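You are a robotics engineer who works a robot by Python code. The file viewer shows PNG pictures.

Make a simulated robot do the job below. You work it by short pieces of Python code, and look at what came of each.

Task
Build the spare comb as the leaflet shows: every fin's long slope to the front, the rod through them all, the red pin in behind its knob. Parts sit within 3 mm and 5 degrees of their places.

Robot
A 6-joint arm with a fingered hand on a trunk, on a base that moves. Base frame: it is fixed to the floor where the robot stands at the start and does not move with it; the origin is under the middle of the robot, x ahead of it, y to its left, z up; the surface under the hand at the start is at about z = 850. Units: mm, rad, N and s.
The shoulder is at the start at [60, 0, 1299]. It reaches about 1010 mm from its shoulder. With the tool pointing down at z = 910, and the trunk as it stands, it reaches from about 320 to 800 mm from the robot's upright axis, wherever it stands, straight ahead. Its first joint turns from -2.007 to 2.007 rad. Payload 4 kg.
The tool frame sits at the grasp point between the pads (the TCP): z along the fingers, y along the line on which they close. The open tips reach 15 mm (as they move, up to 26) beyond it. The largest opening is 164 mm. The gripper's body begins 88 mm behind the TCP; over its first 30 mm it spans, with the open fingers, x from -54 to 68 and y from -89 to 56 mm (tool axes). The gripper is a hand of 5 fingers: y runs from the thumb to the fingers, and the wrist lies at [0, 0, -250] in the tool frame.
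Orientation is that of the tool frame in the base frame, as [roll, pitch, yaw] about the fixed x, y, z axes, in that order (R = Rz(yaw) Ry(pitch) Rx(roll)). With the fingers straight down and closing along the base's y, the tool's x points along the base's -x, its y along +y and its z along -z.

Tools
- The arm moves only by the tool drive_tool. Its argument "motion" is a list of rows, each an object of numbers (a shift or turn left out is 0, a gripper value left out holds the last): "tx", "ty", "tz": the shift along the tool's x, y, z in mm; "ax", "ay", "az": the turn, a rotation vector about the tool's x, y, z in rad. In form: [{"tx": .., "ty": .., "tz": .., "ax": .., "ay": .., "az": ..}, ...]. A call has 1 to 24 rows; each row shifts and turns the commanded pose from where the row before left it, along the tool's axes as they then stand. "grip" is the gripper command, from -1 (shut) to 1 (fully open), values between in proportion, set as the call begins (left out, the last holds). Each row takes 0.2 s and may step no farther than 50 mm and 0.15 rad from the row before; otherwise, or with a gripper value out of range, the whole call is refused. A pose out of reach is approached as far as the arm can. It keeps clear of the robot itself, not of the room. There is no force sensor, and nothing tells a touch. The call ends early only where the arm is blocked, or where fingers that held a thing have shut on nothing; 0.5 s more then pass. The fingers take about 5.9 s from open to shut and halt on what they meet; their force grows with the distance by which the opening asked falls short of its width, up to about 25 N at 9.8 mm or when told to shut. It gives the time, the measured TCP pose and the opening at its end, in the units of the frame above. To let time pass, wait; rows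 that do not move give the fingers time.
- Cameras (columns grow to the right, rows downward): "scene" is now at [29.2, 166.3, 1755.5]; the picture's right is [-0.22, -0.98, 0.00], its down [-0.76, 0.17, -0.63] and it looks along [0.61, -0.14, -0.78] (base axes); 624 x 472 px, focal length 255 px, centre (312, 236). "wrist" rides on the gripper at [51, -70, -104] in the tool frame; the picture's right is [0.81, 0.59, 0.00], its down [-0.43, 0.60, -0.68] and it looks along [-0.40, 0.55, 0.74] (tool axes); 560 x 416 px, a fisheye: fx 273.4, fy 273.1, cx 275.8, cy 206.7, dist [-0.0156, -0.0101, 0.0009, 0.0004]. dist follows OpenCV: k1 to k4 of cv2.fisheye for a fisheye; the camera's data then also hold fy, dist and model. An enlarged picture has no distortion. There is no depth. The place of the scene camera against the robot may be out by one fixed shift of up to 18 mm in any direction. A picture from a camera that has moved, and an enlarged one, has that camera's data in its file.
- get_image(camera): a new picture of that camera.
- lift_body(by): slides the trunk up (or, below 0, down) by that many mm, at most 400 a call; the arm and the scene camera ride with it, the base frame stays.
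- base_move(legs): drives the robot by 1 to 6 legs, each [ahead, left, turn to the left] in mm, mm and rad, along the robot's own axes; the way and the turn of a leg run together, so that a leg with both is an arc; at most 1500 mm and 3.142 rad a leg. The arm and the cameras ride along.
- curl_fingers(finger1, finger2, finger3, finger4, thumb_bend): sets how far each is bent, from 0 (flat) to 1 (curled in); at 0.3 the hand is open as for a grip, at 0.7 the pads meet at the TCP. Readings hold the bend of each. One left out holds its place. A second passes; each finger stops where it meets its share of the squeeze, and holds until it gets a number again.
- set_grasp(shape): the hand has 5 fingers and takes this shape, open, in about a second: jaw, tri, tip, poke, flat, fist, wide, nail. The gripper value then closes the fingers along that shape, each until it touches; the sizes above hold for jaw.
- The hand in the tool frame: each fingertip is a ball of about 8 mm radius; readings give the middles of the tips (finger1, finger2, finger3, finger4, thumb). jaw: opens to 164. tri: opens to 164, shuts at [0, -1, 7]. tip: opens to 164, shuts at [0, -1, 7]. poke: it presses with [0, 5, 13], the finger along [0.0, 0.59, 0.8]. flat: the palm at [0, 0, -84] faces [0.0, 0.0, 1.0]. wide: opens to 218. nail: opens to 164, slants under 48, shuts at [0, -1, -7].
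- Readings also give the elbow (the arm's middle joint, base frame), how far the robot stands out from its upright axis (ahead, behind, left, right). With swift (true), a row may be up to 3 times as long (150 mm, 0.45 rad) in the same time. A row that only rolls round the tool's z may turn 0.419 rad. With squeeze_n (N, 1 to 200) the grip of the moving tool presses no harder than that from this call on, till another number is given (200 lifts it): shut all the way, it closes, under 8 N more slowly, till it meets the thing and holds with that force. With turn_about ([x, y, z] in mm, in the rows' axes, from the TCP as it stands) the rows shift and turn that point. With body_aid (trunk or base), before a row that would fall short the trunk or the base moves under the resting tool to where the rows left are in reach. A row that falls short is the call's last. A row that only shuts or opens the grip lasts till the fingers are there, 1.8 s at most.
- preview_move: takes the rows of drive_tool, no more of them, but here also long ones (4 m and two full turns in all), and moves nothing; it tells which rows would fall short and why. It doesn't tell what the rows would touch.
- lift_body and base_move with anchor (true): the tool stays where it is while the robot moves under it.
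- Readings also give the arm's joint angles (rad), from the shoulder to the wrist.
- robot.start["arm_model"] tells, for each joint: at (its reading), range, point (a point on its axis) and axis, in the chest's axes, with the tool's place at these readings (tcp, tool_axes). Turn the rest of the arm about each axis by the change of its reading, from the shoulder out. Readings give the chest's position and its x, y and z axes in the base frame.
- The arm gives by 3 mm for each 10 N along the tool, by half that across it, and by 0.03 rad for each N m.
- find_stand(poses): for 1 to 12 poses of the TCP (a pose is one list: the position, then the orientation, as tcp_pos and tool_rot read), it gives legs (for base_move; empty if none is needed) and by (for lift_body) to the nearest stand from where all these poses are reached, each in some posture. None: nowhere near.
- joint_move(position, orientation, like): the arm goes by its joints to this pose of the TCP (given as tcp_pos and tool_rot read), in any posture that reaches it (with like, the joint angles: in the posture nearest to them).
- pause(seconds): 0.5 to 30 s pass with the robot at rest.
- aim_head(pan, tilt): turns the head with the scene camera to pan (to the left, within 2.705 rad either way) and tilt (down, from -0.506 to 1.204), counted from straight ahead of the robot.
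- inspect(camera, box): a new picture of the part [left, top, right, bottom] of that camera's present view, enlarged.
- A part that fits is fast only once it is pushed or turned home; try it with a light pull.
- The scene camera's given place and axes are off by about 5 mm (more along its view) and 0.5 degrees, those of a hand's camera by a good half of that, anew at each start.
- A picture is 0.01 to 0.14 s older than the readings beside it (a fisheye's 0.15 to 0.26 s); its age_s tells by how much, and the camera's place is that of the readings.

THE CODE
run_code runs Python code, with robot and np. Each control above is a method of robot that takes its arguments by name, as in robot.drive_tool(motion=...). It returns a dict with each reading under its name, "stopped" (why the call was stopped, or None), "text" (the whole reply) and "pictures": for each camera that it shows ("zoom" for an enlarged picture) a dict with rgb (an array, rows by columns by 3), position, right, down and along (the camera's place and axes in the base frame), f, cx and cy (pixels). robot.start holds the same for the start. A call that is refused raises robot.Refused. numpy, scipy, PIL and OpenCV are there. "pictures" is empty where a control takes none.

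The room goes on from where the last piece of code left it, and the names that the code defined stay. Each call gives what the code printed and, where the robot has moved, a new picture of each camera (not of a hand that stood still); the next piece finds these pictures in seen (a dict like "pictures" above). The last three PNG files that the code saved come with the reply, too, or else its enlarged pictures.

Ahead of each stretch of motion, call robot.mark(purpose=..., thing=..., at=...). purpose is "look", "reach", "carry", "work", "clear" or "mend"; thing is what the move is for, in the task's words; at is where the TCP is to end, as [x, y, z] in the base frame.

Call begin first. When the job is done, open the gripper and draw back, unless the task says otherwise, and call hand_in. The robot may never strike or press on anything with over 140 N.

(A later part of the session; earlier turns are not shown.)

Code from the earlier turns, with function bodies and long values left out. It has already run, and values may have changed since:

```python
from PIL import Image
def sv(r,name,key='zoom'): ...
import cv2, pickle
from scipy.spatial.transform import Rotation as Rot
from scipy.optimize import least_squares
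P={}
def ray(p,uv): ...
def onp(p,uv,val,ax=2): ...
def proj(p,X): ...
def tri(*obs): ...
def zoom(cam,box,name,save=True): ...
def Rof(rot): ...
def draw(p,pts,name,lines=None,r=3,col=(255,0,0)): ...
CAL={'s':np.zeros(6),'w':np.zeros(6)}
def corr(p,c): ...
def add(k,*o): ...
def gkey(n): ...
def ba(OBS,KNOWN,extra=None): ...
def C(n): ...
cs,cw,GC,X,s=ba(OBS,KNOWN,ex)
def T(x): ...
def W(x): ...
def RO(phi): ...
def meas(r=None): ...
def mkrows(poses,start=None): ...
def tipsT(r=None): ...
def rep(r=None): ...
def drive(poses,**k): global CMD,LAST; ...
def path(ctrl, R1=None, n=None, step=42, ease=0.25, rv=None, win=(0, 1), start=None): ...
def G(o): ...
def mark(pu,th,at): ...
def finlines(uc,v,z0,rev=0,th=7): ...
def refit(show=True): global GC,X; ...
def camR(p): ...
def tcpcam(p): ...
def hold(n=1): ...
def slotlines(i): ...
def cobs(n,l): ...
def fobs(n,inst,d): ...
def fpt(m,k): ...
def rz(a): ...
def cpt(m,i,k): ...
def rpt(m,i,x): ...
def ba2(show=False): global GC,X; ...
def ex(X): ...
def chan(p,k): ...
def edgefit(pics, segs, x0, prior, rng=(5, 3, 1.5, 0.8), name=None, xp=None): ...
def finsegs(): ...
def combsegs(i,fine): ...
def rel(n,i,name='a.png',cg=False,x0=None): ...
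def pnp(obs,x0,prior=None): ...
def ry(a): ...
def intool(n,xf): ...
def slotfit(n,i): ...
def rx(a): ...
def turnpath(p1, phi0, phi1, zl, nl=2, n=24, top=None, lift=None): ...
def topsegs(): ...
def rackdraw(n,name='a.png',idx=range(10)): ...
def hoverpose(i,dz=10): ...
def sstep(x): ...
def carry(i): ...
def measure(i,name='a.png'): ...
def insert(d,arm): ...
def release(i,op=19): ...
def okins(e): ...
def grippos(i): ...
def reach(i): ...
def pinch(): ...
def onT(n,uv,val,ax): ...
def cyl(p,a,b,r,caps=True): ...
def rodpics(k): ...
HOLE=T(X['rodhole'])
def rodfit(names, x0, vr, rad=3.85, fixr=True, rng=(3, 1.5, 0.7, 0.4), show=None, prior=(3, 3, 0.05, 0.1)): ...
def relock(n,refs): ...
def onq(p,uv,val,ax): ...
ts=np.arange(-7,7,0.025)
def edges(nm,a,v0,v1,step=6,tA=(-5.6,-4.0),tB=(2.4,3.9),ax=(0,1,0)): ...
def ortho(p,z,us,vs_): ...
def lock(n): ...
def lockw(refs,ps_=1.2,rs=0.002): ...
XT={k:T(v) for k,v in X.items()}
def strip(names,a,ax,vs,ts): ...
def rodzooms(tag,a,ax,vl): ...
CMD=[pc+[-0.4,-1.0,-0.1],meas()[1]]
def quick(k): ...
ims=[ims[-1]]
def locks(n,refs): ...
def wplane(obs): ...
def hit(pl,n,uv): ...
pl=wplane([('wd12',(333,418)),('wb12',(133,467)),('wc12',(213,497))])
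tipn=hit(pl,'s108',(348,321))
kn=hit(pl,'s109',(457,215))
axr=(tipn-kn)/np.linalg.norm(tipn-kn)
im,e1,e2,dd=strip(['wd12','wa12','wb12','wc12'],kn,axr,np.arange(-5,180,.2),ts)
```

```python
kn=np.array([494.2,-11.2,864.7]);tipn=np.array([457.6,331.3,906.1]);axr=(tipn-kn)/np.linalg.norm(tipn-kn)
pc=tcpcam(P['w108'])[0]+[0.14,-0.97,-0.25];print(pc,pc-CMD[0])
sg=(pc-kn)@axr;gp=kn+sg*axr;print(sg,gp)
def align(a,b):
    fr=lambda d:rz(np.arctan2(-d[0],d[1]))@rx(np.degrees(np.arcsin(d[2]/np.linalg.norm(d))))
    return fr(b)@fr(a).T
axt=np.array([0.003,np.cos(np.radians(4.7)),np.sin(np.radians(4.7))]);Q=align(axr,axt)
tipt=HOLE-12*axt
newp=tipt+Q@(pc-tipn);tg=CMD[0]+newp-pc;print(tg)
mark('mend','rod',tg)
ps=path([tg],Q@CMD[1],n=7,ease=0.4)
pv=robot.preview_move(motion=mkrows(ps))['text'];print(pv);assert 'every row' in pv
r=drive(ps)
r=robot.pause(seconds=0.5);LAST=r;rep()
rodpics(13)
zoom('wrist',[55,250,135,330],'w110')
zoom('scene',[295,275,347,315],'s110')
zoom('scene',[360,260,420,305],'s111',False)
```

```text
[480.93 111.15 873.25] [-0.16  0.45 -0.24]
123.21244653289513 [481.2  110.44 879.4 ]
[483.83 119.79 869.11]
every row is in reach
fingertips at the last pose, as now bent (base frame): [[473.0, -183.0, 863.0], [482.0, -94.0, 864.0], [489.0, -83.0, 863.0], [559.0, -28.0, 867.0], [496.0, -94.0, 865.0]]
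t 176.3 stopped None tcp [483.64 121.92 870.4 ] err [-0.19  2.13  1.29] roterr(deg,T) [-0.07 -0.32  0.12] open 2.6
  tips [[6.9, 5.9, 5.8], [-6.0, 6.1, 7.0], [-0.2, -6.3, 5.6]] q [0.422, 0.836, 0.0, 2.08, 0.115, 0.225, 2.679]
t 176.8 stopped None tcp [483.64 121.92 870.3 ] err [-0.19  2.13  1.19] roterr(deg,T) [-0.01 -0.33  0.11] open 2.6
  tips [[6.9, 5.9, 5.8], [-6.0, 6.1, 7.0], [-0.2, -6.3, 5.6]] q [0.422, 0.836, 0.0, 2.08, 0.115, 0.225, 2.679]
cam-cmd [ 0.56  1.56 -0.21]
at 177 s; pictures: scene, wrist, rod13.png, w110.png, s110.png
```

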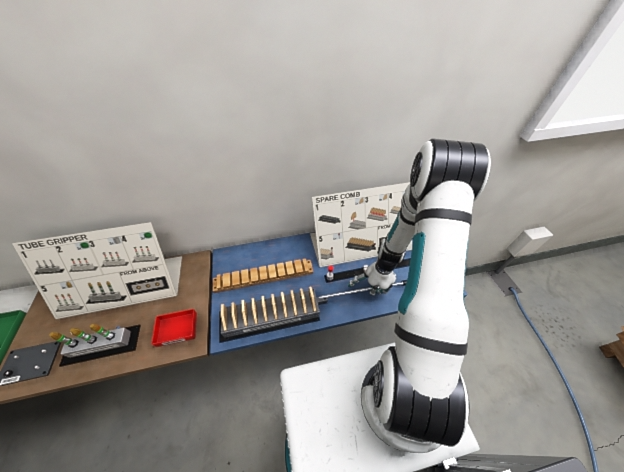

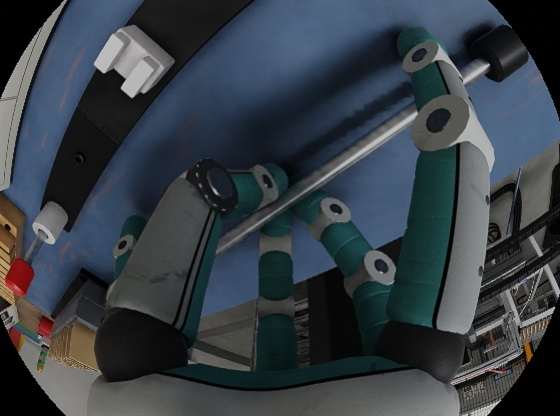

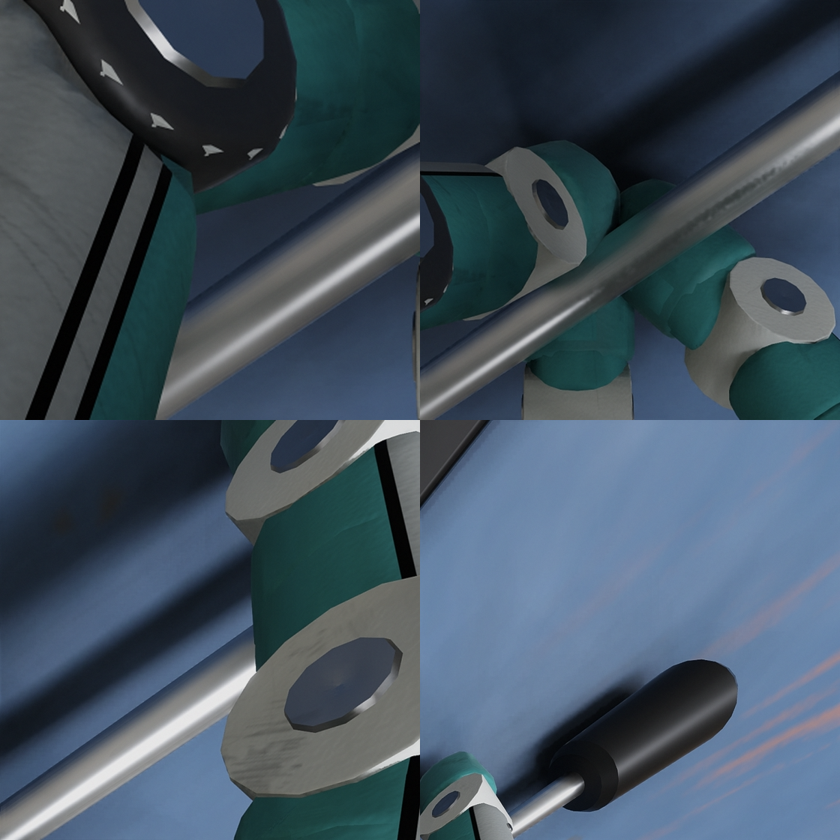

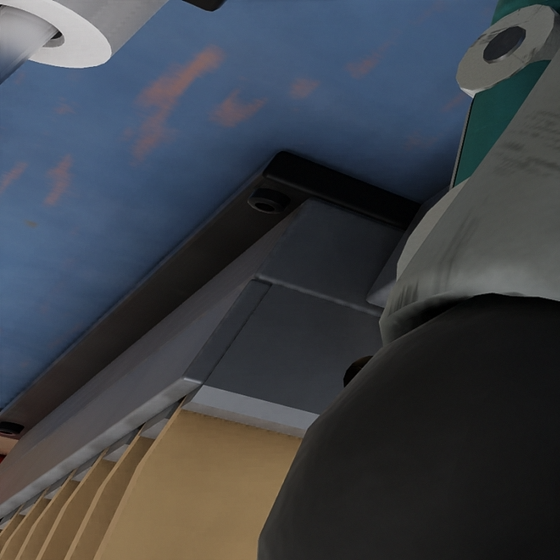

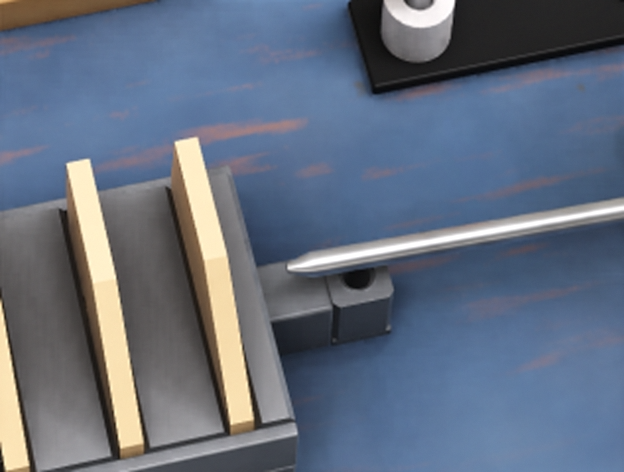

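```python
dh=HOLE-onT('w108',(257,293),HOLE[1],1);print(dh)
WF={k:onT('w108',uv,HOLE[1],1)+dh for k,uv in dict(rail=(68,283),seam=(149,186),lug=(264,217),slat=(84,290)).items()};print(WF)
lockw([('w110',(187,379),WF['rail']),('w110',(255,277),WF['seam']),('w110',(367,298),WF['lug']),('w110',(202,385),WF['slat'])])
locks('s110',[((357,274.3),XT['pinhole']),((373,89),XT['plateRodFL'])])
def rodplane(k,kn,axr,show='a.png'):
    names=['wd%d'%k,'wa%d'%k,'wb%d'%k,'wc%d'%k];vs=np.arange(-5,180,.2)
    im,e1,e2,dd=strip(names,kn,axr,vs,ts);Image.fromarray(np.clip(im*1.5,0,255).astype(np.uint8)).save(show)
    return e2
kn1=tipt-346*axt
e2=rodplane(13,kn1,axt);print(e2)
for z in (891,893,895): print(onT('s110',(287,268.5),z,2))
```

```text
[-0.34  0.    0.34]
{'rail': array([517.22, 354.66, 904.  ]), 'seam': array([517.56, 354.66, 881.  ]), 'lug': array([493.5 , 354.66, 878.32]), 'slat': array([513.97, 354.66, 904.35])}
lock: shift(T) [-1.18  0.02  0.33] rot [0.02 0.03 0.05] res [0.11 0.22 0.29 0.09]
scene lock [-0.05 -0.06  0.05] [-0.98  1.21  0.9  -1.16]
[ 0.84  0.04 -0.55]
[485.9  343.29 891.  ]
[484.96 343.56 893.  ]
[484.03 343.84 895.  ]
at 177 s; pictures: a.png
```

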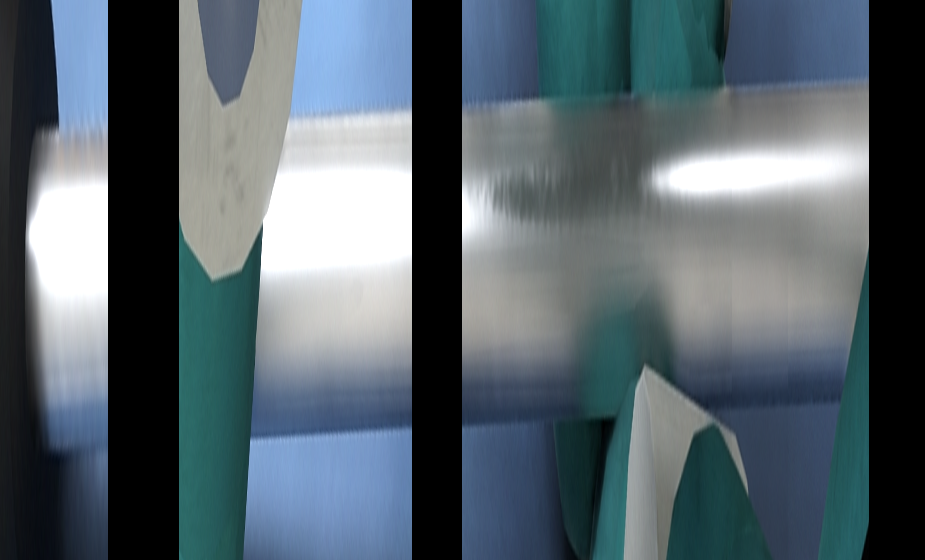

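```python
Q=rz(np.radians(-0.25))@rx(-0.72)
mark('work','rod',CMD[0]+[0,100,20])
r=drive(path([CMD[0]+7*axt+[0.1,0,-0.3]],Q@CMD[1],n=3))
r=robot.pause(seconds=0.5);LAST=r;rep()
rodpics(14)
zoom('wrist',[55,250,135,330],'w112')
zoom('scene',[295,275,347,315],'s112')
def track(n0,n1,uv,h=16,sr=45):
    a=P[n0]['rgb'].astype(np.float32).mean(2);b=P[n1]['rgb'].astype(np.float32).mean(2);u,v=int(uv[0]),int(uv[1])
    b=cv2.copyMakeBorder(b,80,80,80,80,cv2.BORDER_REPLICATE)
    res=cv2.matchTemplate(b[v+80-h-sr:v+80+h+sr+1,u+80-h-sr:u+80+h+sr+1],a[v-h:v+h+1,u-h:u+h+1],cv2.TM_CCOEFF_NORMED);k=np.unravel_index(res.argmax(),res.shape)
    print('  track',uv,(k[1]-sr,k[0]-sr),round(float(res.max()),2));return (uv[0]+k[1]-sr,uv[1]+k[0]-sr)
UV={k:track('w110','w112',uv) for k,uv in dict(rail=(187,379),seam=(255,277),slat=(202,385)).items()}
lockw([('w112',UV[k],WF[k]) for k in UV])
locks('s112',[(track('s110','s112',(373,89)),XT['plateRodFL']),(np.array(track('s110','s112',(290,425)))-(290,425)+(357,274.3),XT['pinhole'])])
axt2=np.array([0.003,np.cos(np.radians(4.5)),np.sin(np.radians(4.5))]);kn2=HOLE-351*axt2
e2=rodplane(14,kn2,axt2);print(e2)
```

```text
t 177.7 stopped None tcp [483.69 127.33 871.5 ] err [-0.27  0.57  2.12] roterr(deg,T) [ 0.2  -0.23  0.25] open 2.6
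  tips [[6.9, 5.9, 5.8], [-6.0, 6.1, 7.0], [-0.2, -6.3, 5.6]] q [0.401, 0.831, 0.0, 2.091, 0.077, 0.218, 2.737]
t 178.2 stopped None tcp [483.6  127.29 871.5 ] err [-0.36  0.53  2.12] roterr(deg,T) [ 0.26 -0.23  0.25] open 2.6
  tips [[6.9, 5.9, 5.8], [-6.0, 6.1, 7.0], [-0.2, -6.3, 5.6]] q [0.403, 0.831, 0.0, 2.091, 0.079, 0.218, 2.735]
cam-cmd [-0.57  1.44  1.16]
  track (187, 379) (np.int64(6), np.int64(0)) 0.98
  track (255, 277) (np.int64(6), np.int64(-2)) 0.95
  track (202, 385) (np.int64(6), np.int64(0)) 0.99
lock: shift(T) [-0.11 -0.15 -0.51] rot [-0.03  0.01  0.01] res [0.16 0.23 0.06]
  track (373, 89) (np.int64(0), np.int64(0)) 1.0
  track (290, 425) (np.int64(0), np.int64(0)) 1.0
scene lock [-0.06 -0.06  0.05] [ 0.89 -1.17 -0.98  1.22]
[ 0.83  0.04 -0.55]
at 178 s; pictures: scene, wrist, w112.png, s112.png, a.png
```

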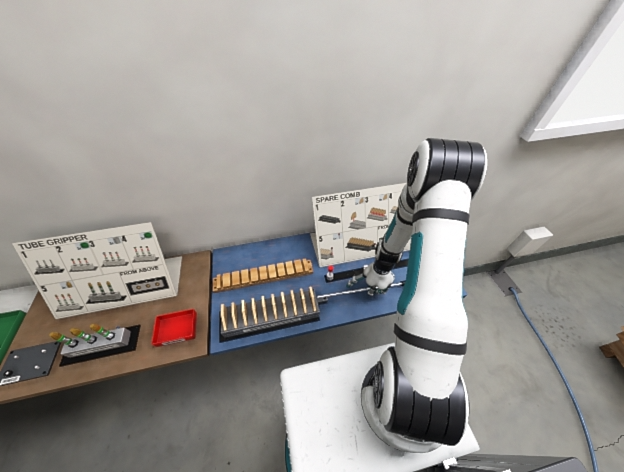

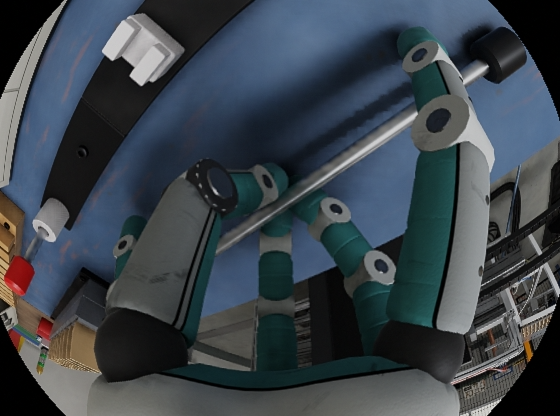

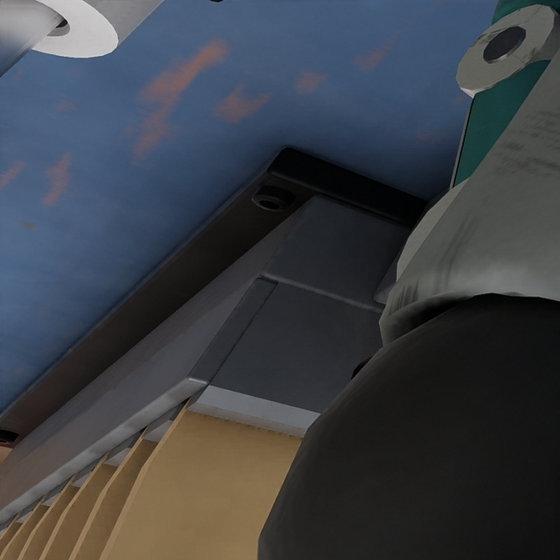

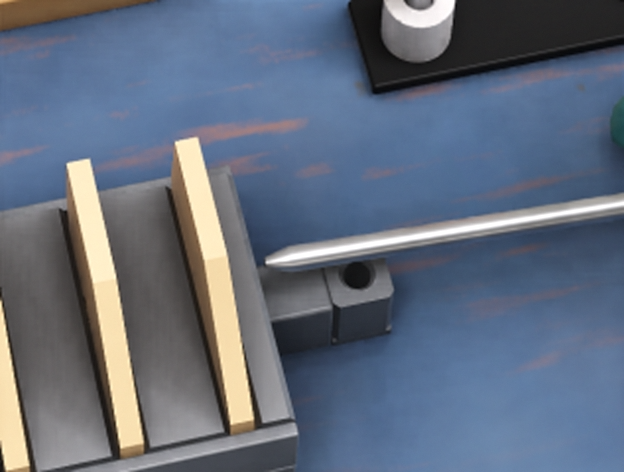

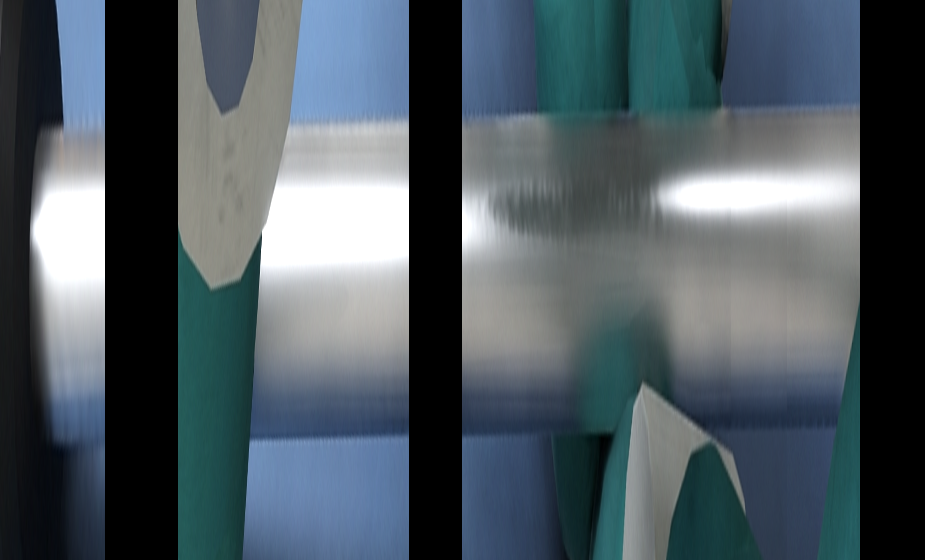

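```python
nom=HOLE-4*axt2
t_=hit((nom-0.9*e2,e2),'s112',(266,262.5));print(t_,t_-nom)
```

```text
[486.05 350.19 897.9 ] [ 1.49 -0.48  3.85]
at 178 s; pictures: none, as the robot has not moved
```

```python
def rodcheck(k,kn_,ax_,prev):
    rodpics(k);wn='wk%d'%k;sn='sk%d'%k
    zoom('wrist',[55,250,135,330],wn,False);zoom('scene',[295,275,347,315],sn,False)
    global UV
    UV={q:track(prev,wn,UV[q]) for q in UV}
    lockw([(wn,UV[q],WF[q]) for q in UV])
    locks(sn,[(track('s110',sn,(373,89)),XT['plateRodFL']),(np.array(track('s110',sn,(290,425)))-(290,425)+(357,274.3),XT['pinhole'])])
    e2=rodplane(k,kn_,ax_)
    p=C(sn);draw(p,None,'b.png',cyl(p,kn_+200*ax_,HOLE,4.7,False))
    im=np.array(Image.open('b.png'))[190:320,220:420];Image.fromarray(cv2.resize(im,None,fx=4,fy=4,interpolation=cv2.INTER_CUBIC)).save('b.png')
    return e2
Q=rz(np.radians(0.22))@rx(-0.55)
r=drive(path([CMD[0]+[-0.6,0.8,-1.5]],Q@CMD[1],n=2))
r=robot.pause(seconds=0.5);LAST=r;rep()
e2=rodcheck(15,kn2,axt2,'w112')
```

```text
t 179.1 stopped None tcp [484.92 129.44 869.8 ] err [1.57 1.88 1.92] roterr(deg,T) [ 0.19 -0.07  0.09] open 1.5
  tips [[6.9, 5.9, 5.8], [-6.0, 6.1, 7.0], [0.5, -7.1, 6.5]] q [0.396, 0.834, 0.0, 2.091, 0.037, 0.213, 2.782]
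t 179.6 stopped None tcp [484.79 129.49 869.8 ] err [1.44 1.93 1.92] roterr(deg,T) [ 0.42 -0.03  0.04] open 1.4
  tips [[5.9, 6.2, 6.2], [-6.0, 6.1, 7.0], [0.1, -6.4, 5.1]] q [0.396, 0.834, 0.0, 2.091, 0.037, 0.213, 2.782]
cam-cmd [0.31 1.39 0.88]
  track (np.int64(193), np.int64(379)) (np.int64(-11), np.int64(16)) 0.98
  track (np.int64(261), np.int64(275)) (np.int64(-10), np.int64(14)) 0.94
  track (np.int64(208), np.int64(385)) (np.int64(-11), np.int64(16)) 0.99
lock: shift(T) [-0.56 -0.22 -0.32] rot [-0.02  0.01  0.03] res [0.16 0.23 0.02]
  track (373, 89) (np.int64(0), np.int64(0)) 1.0
  track (290, 425) (np.int64(0), np.int64(0)) 1.0
scene lock [-0.06 -0.06  0.05] [ 0.89 -1.16 -0.98  1.21]
at 180 s; pictures: scene, wrist, rod15.png, a.png, b.png
```

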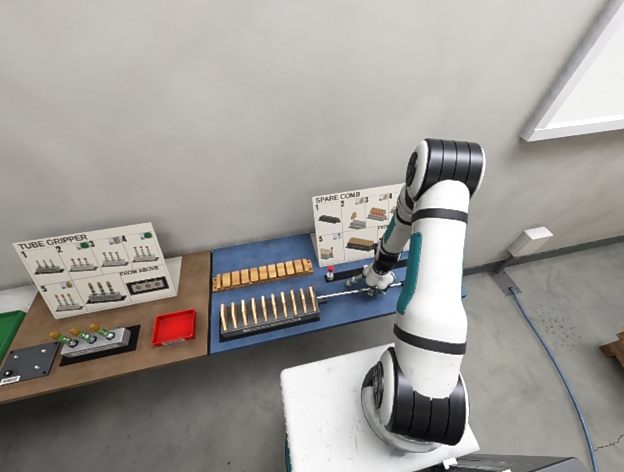

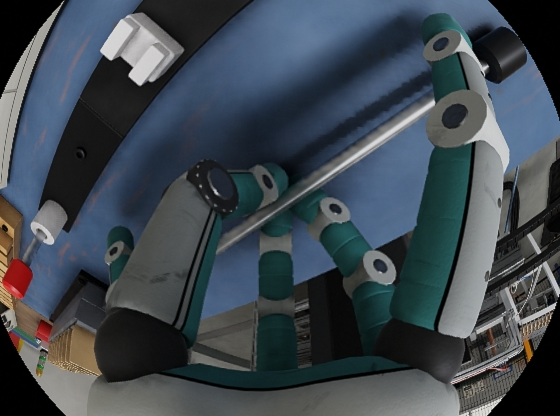

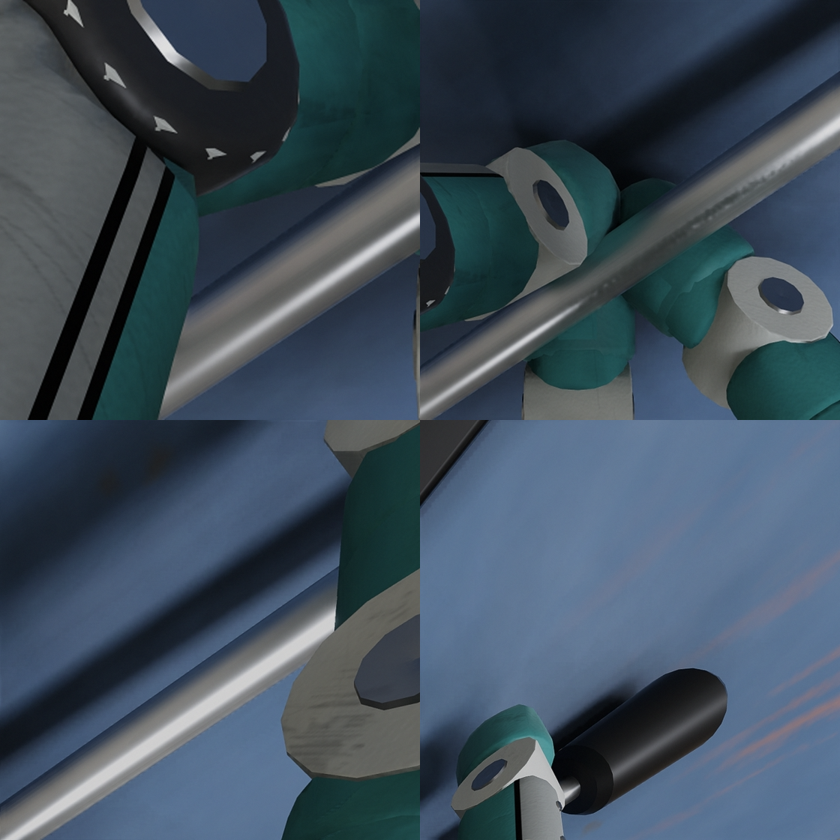

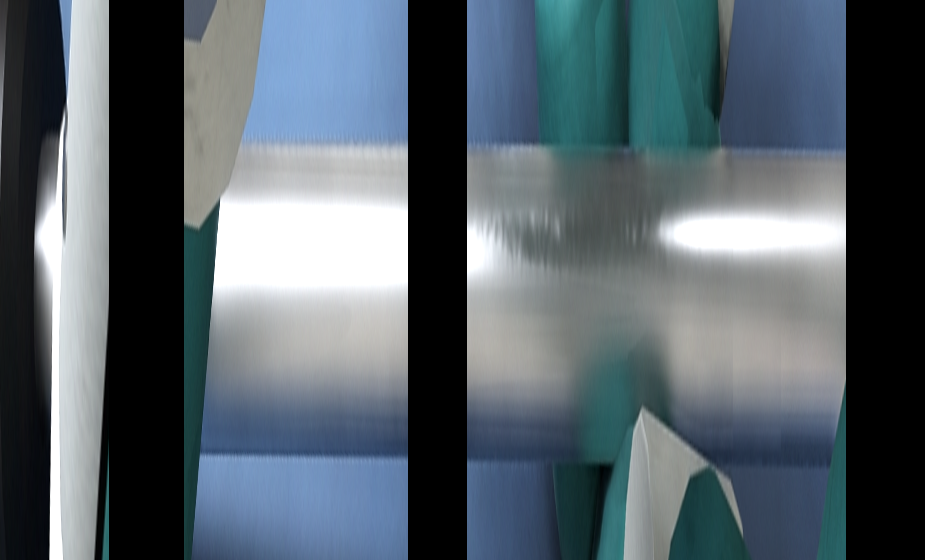

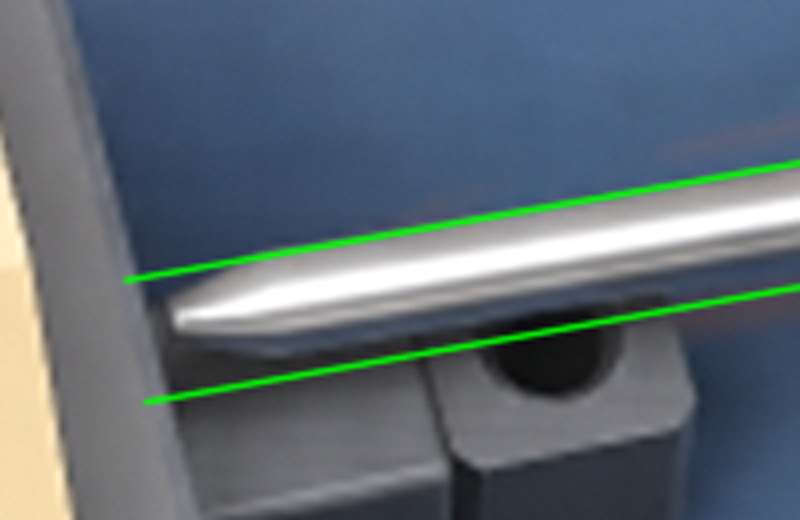

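```python
g=CMD[0].copy()
r=drive([(g+[-0.3,dv,0.04*dv],CMD[1]) for dv in (2,6,10,14,17)])
rodpics(16)
zoom('scene',[295,275,347,315],'s116')
zoom('scene',[300,240,420,330],'s117')
```

```text
t 181.0 stopped None tcp [483.84 146.88 871.3 ] err [0.79 2.32 2.74] roterr(deg,T) [0.2  0.11 0.09] open 1.4
  tips [[5.9, 6.2, 6.2], [-5.6, 4.7, 7.3], [0.1, -6.4, 5.1]] q [0.356, 0.827, 0.0, 2.11, 0.038, 0.201, 2.82]
cam-cmd [0.22 1.49 0.47]
at 181 s; pictures: scene, wrist, rod16.png, s116.png, s117.png
```

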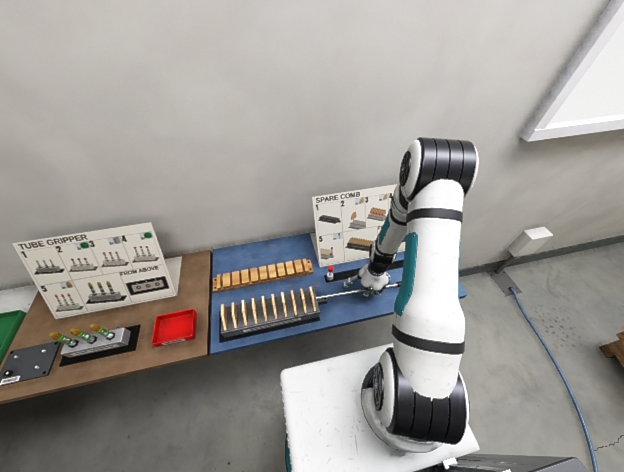

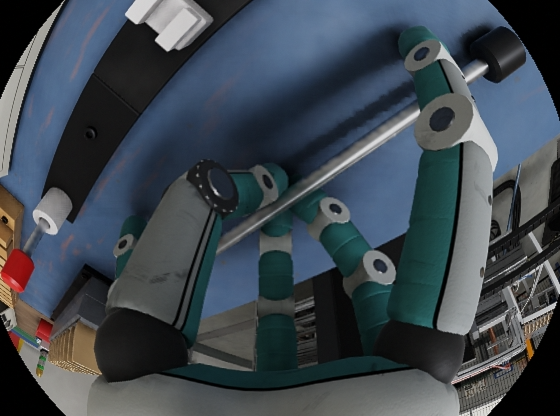

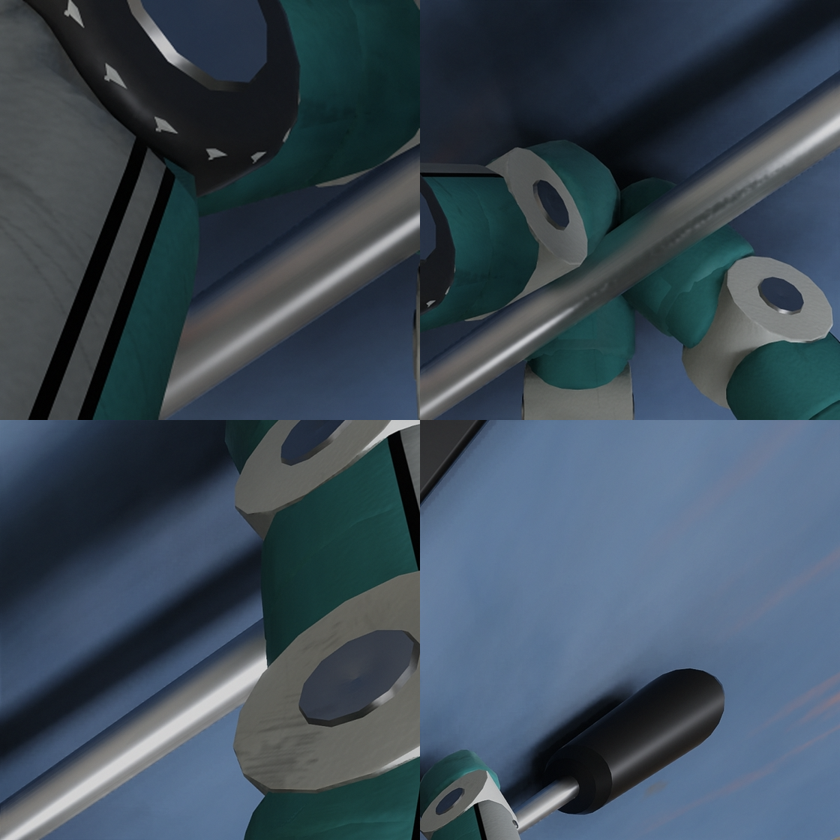

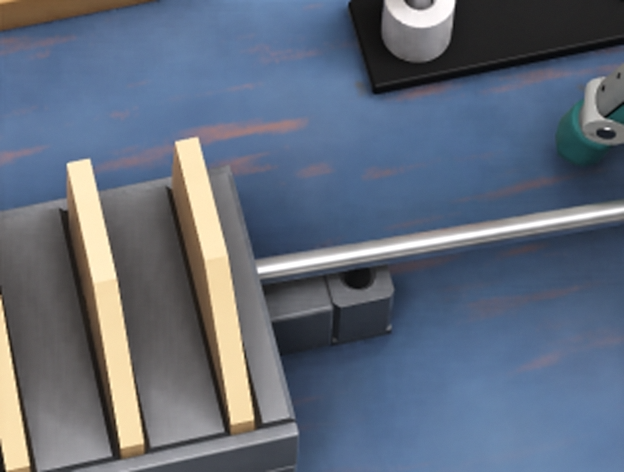

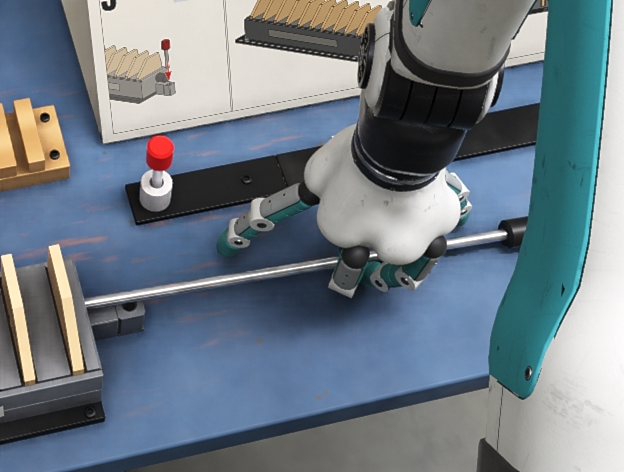

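```python
g,Rg=CMD[0].copy(),CMD[1].copy();print(g,np.degrees(Rot.from_matrix(Rg@RO(1.5*np.pi).T).as_rotvec()))
ps=[(g+[0.7*s,dv,19.0*s],rz(np.radians(3*s))@Rg) for dv,s in [(1,.1),(3,.3),(5,.55),(8,.8),(12,.95),(19,1),(28,1),(36,1)]]
r=drive(ps)
r=robot.pause(seconds=0.5);LAST=r;rep()
rodpics(17)
zoom('wrist',[55,230,135,310],'w118')
zoom('scene',[300,240,420,330],'s118')
```

```text
[483.05 144.56 868.56] [ 0.03 -0.27 -4.61]
t 183.0 stopped None tcp [483.4  182.11 888.6 ] err [-0.35  1.55  1.04] roterr(deg,T) [ 0.07 -0.17  0.24] open 1.4
  tips [[5.9, 6.2, 6.2], [-5.6, 4.7, 7.3], [0.1, -6.4, 5.1]] q [0.271, 0.763, 0.0, 2.169, 0.024, 0.202, 2.864]
t 183.5 stopped None tcp [483.35 181.76 888.5 ] err [-0.4   1.19  0.94] roterr(deg,T) [ 0.19 -0.17  0.24] open 1.4
  tips [[5.9, 6.2, 6.2], [-5.6, 4.7, 7.3], [0.1, -6.4, 5.1]] q [0.271, 0.763, 0.0, 2.169, 0.03, 0.202, 2.857]
cam-cmd [-0.07  1.42  1.43]
at 184 s; pictures: scene, wrist, rod17.png, w118.png, s118.png
```

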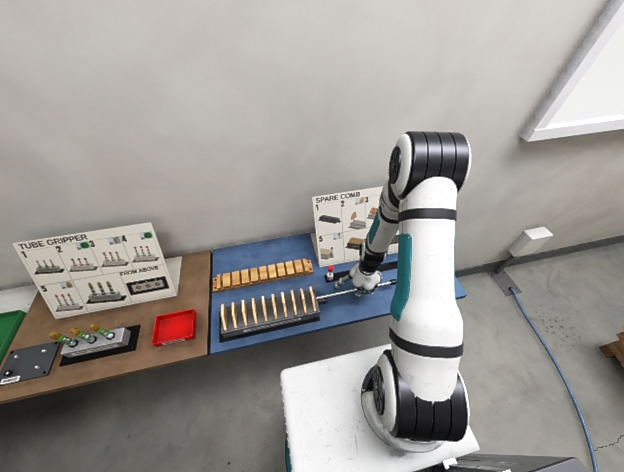

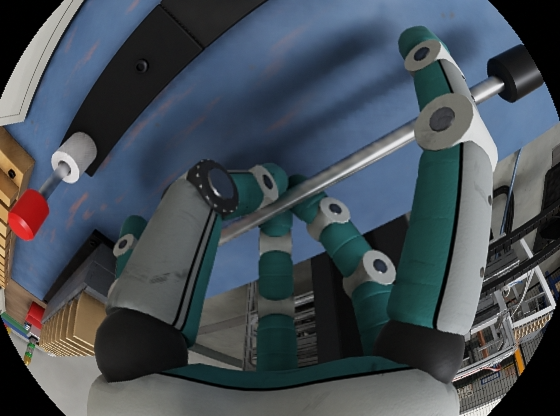

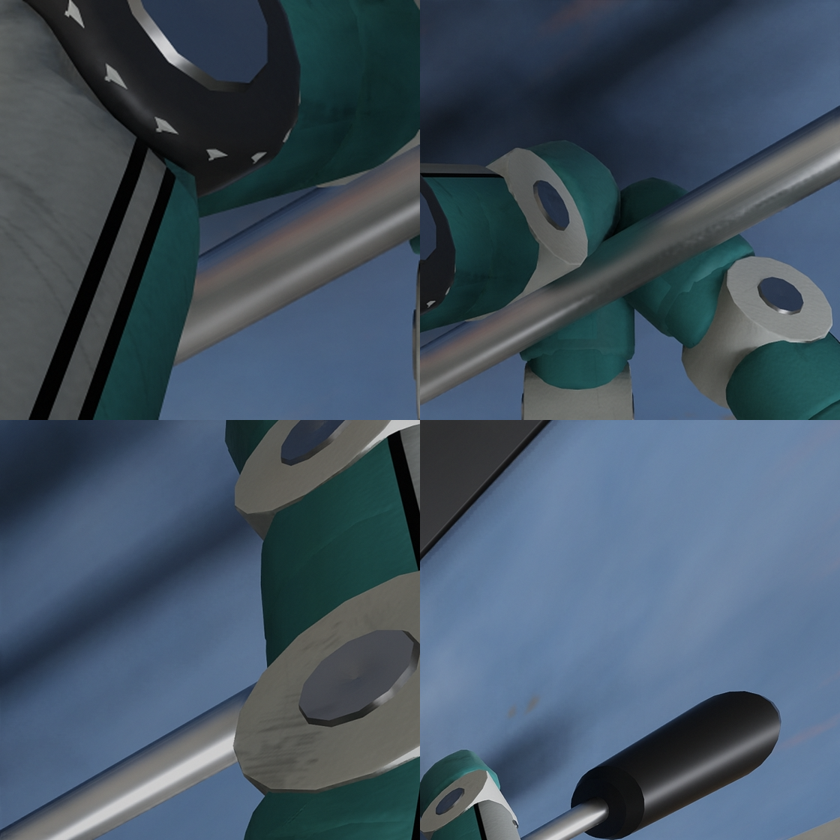

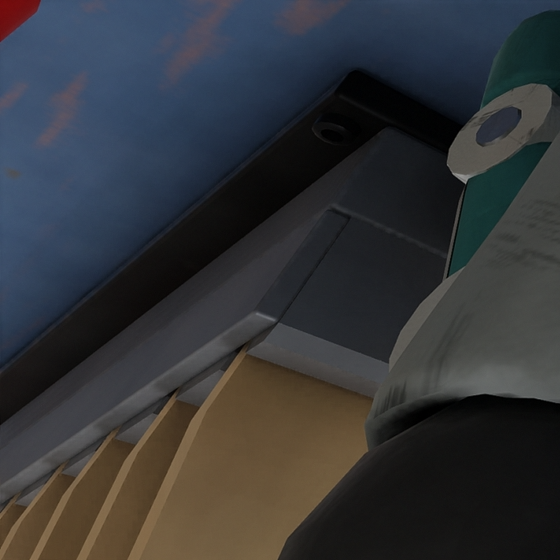

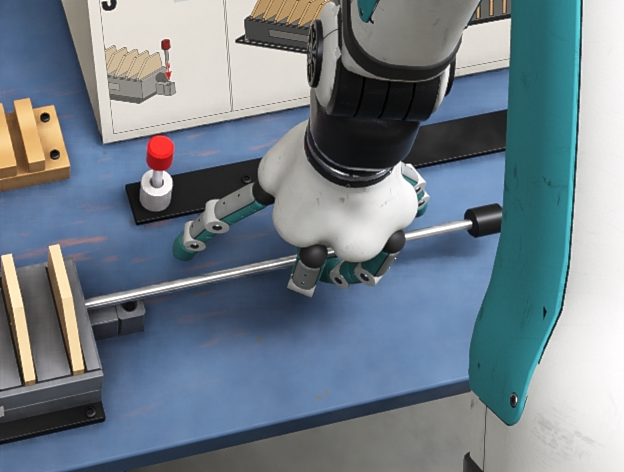

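```python
k_,e=tri((C('s118'),(468,224)),(C('wc17'),(237,520)));print(T(k_),e,'depth',T(k_)[1]+346-HOLE[1])
assert T(k_)[1]+346-HOLE[1]>43
g,Rg=CMD[0].copy(),CMD[1].copy()
r=drive(path([g+[0.1,45,-0.4]],rz(np.radians(1.3))@Rg,n=7))
rodpics(18)
zoom('scene',[300,240,420,330],'s119')
```

```text
[484.    60.46 895.54] [0.14, 0.14] depth 51.801587425969956
t 185.3 stopped None tcp [483.92 227.24 886.2 ] err [ 0.07  1.68 -0.96] roterr(deg,T) [ 0.02 -0.05 -0.02] open 1.4
  tips [[5.9, 6.2, 6.2], [-5.6, 4.7, 7.3], [0.1, -6.4, 5.1]] q [0.154, 0.759, 0.0, 2.196, 0.012, 0.182, 2.974]
cam-cmd [ 0.09  3.14 -1.21]
at 185 s; pictures: scene, wrist, rod18.png, s119.png
```

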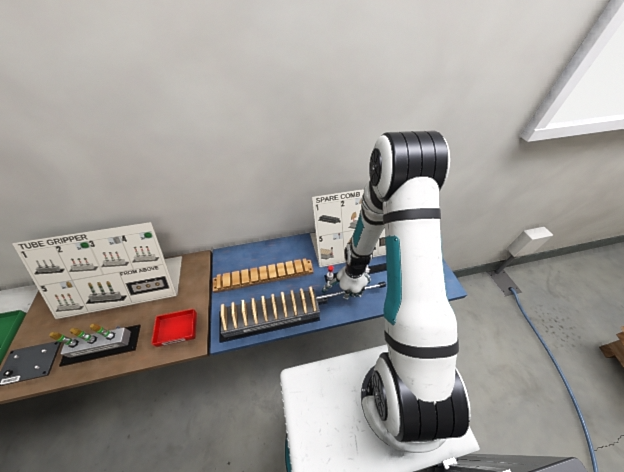

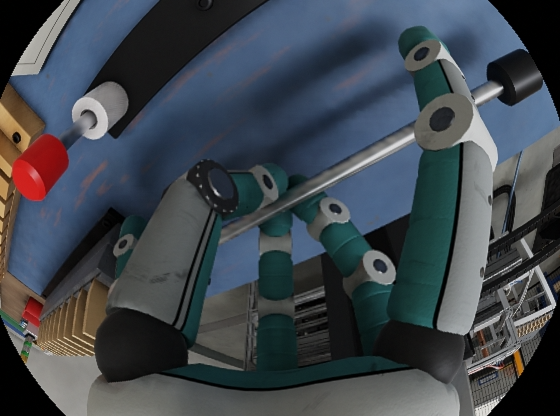

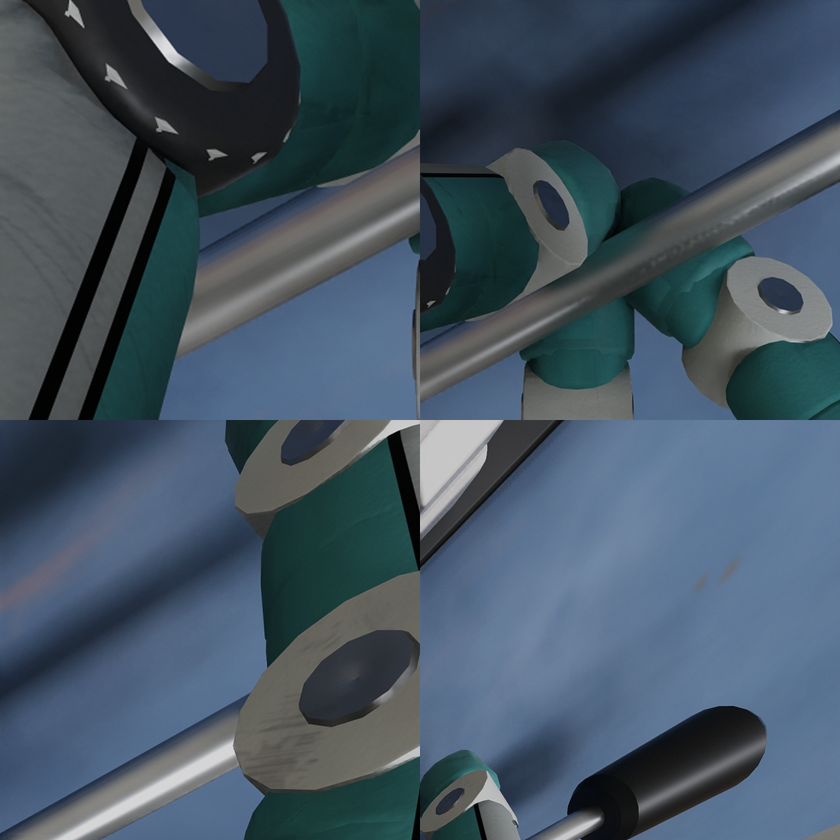

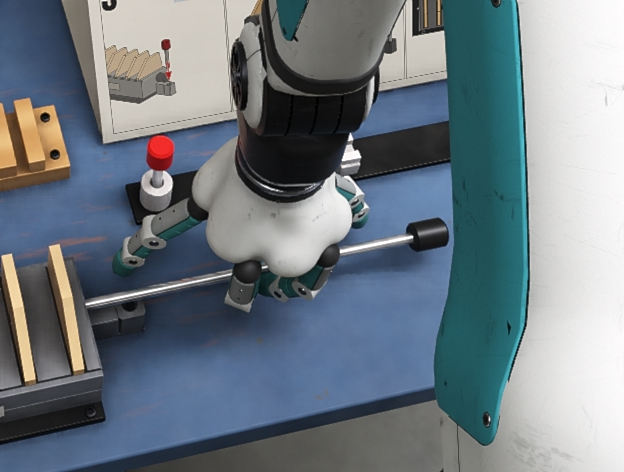

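```python
g,Rg=CMD[0].copy(),CMD[1].copy()
Rp=rx(30)@RO(np.radians(252)); F4=np.array([-14.3,-4.6,6.5]); BH=np.array([0,1.2,0.5])
tg=np.array([484.0,80-7-14,892.0])-Rp@F4-BH;print(tg)
ps=[(g+[0,-1*k,z],Rg) for k,z in enumerate((5,16,30))]
ps+=path([g+[0,-10,70],tg+[0,30,75],tg+[0,-22,70],tg+[0,-14,26]],Rp,n=21,ease=0.15,start=ps[-1],win=(0.05,1))
print(np.array([q for q,_ in ps])[::2])
pv=robot.preview_move(motion=mkrows(ps[1::2]+[(tg,Rp),(tg+[0,130,0],Rp),(tg+[0,265,2],Rp)]))['text'];print(pv);assert 'every row' in pv
mark('clear','rod',g+[0,0,40])
r=robot.set_grasp(shape='jaw');LAST=r;rep()
zoom('scene',[300,240,420,330],'s120')
```

```text
[484.04  41.54 889.62]
[[483.85 225.56 892.16]
 [483.85 223.56 917.16]
 [483.85 220.14 924.55]
 [483.87 201.5  937.89]
 [483.9  177.05 946.22]
 [483.93 151.71 951.37]
 [483.96 126.03 954.39]
 [483.98 100.2  955.48]
 [484.01  74.38 954.23]
 [484.03  49.11 948.99]
 [484.04  29.13 933.71]
 [484.04  27.22 917.65]]
every row is in reach
fingertips at the last pose, as now bent (base frame): [[593.0, -2.0, 850.0], [564.0, 77.0, 883.0], [565.0, 88.0, 888.0], [603.0, 155.0, 935.0], [575.0, 80.0, 889.0]]
t 186.2 stopped None tcp [483.68 226.8  886.6 ] err [-0.17  1.24 -0.56] roterr(deg,T) [ 0.13 -0.05 -0.02] open 154.7
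  tips [[49.0, 67.7, 9.1], [-50.3, 70.0, 8.1], [0.3, -84.8, 8.8]] q [0.155, 0.759, 0.0, 2.196, 0.016, 0.182, 2.971]
at 186 s; pictures: scene, wrist, s120.png
```

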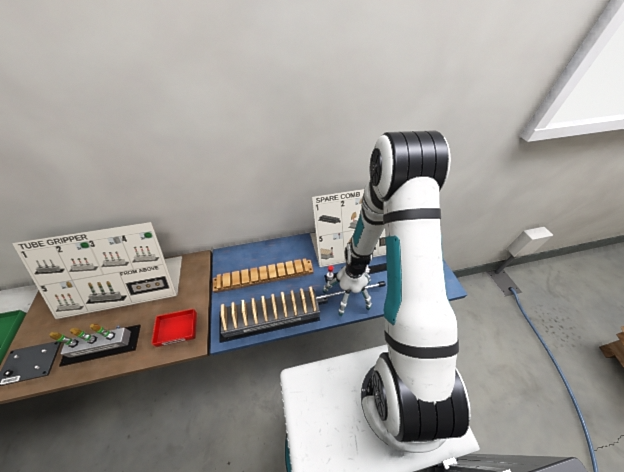

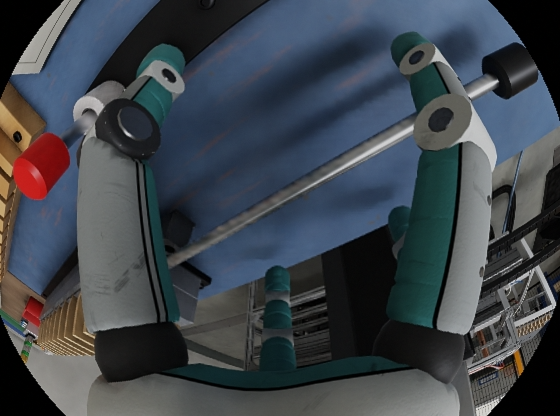

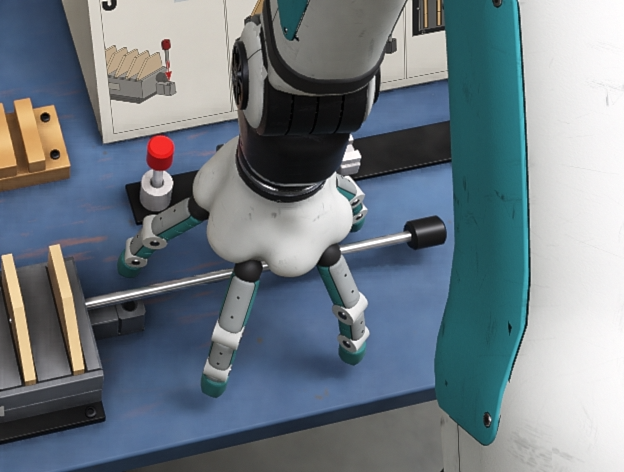

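```python
zoom('wrist',[470,20,550,110],'w120',False)
mark('reach','rod knob',tg)
r=drive(ps,grip=G(14),squeeze_n=15)
print(r['fingertips'])
zoom('wrist',[170,120,350,280],'w121')
zoom('scene',[345,262,405,307],'s121')
Image.fromarray(P['w120']['rgb']).save('a.png')
```

```text
t 191.7 stopped None tcp [485.78  28.82 916.  ] err [1.74 1.28 0.38] roterr(deg,T) [-0.23  0.02  0.13] open 14.0
  tips [[9.0, 12.3, 6.4], [-8.4, 12.0, 7.0], [0.2, -14.8, 6.5]] q [0.78, 0.962, 0.0, 1.674, 0.45, 0.941, 1.691]
[[13.8, -3.6, 7.1], [9.0, 12.3, 6.4], [-8.4, 12.0, 7.0], [-13.9, -4.9, 6.2], [0.2, -14.8, 6.5]]
at 192 s; pictures: scene, wrist, w121.png, s121.png, a.png
```

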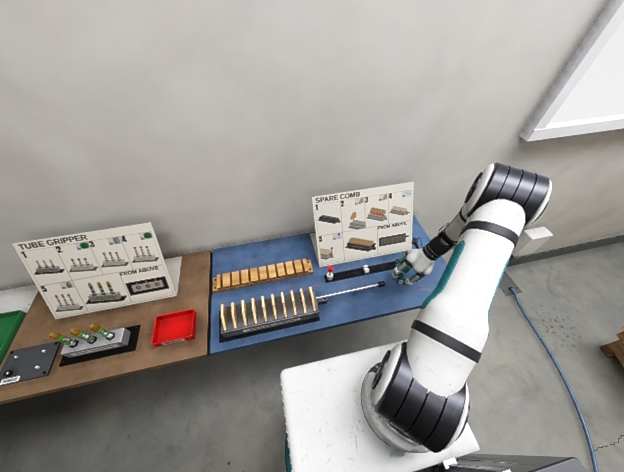

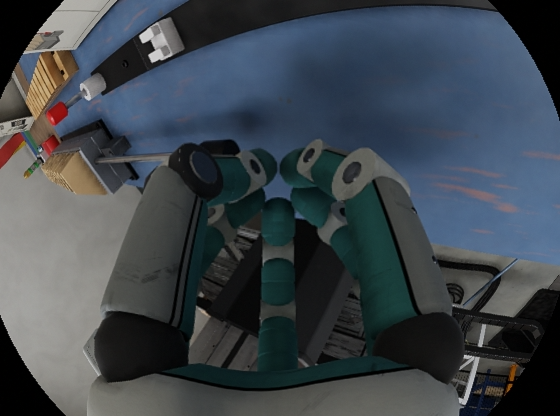

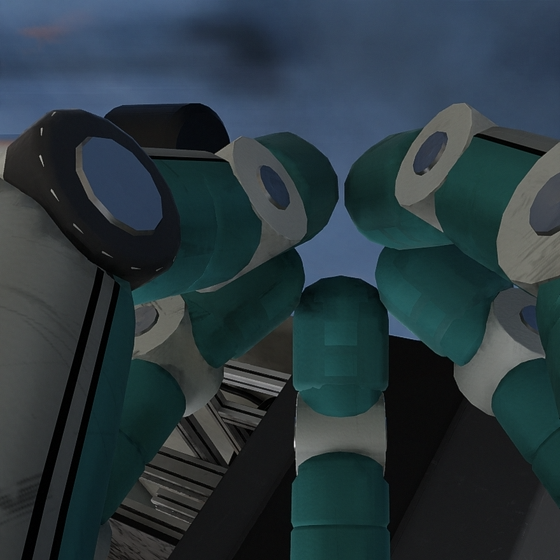

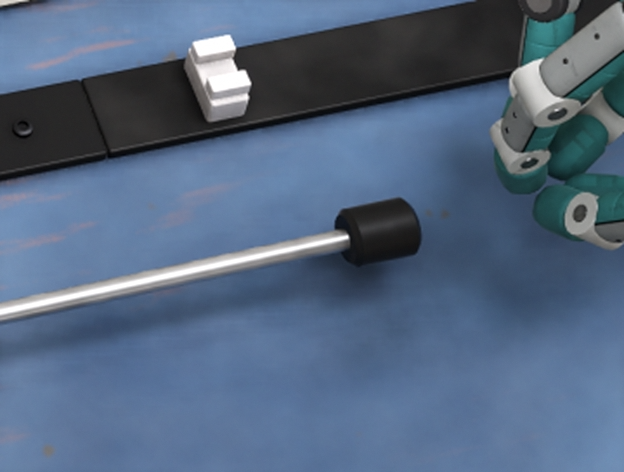

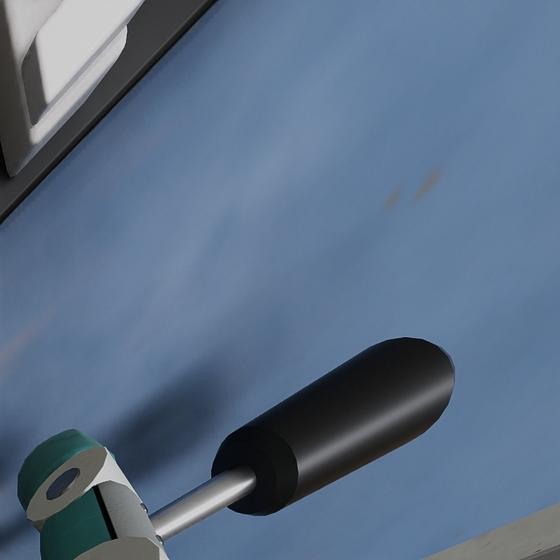

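```python
locks('s121',[((22,129),XT['rodscrewL'])])
k_,e=tri((C('s121'),(347,239)),(C('w120'),(244,481)));k_=T(k_);print(k_,e)
dk=(HOLE-k_)/np.linalg.norm(HOLE-k_);ke=k_-26*dk;print(ke)
assert abs(ke[0]-484)<4 and 886<ke[2]<896
F4=np.array([-14.1,-4.7,6.4]);BH=np.array([0.8,1.3,0.3])
def fp(x): return np.array(x)-Rp@F4-BH
c0=fp(ke+[0,-7.5,0.5])
mark('work','rod',fp([484.6,354.7-26-7,895]))
ps=path([c0+[0,-30,0],c0+[0,-6,0]],n=5,ease=0.2)
for dv in (-1,5,13,24,38,54,70,84,94,100):
    s=np.clip(dv/110,0,1);ps.append((c0+[(484.3-ke[0])*s,dv,(894.0-ke[2])*s],Rp))
r=drive(ps);print(r['fingertips'])
zoom('scene',[300,240,420,330],'s122')
zoom('scene',[212,280,335,345],'s123')
zoom('wrist',[60,100,300,280],'w122')
```

```text
scene lock [-0.02 -0.04  0.01] [-0.06  0.03]
[487.04 106.59 890.66] [1.11, 1.11]
[487.3   80.59 890.28]
t 195.2 stopped None tcp [483.28 158.18 892.3 ] err [-0.38  2.45  0.33] roterr(deg,T) [ 0.4  -0.01  0.05] open 13.3
  tips [[9.0, 12.3, 6.4], [-8.4, 12.0, 7.0], [0.2, -14.8, 6.5]] q [0.588, 0.911, 0.0, 1.932, 0.675, 0.735, 1.625]
[[13.8, -3.6, 7.1], [9.0, 12.3, 6.4], [-8.4, 12.0, 7.0], [-11.7, -3.6, 4.6], [0.2, -14.8, 6.5]]
at 195 s; pictures: scene, wrist, s122.png, s123.png, w122.png
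```

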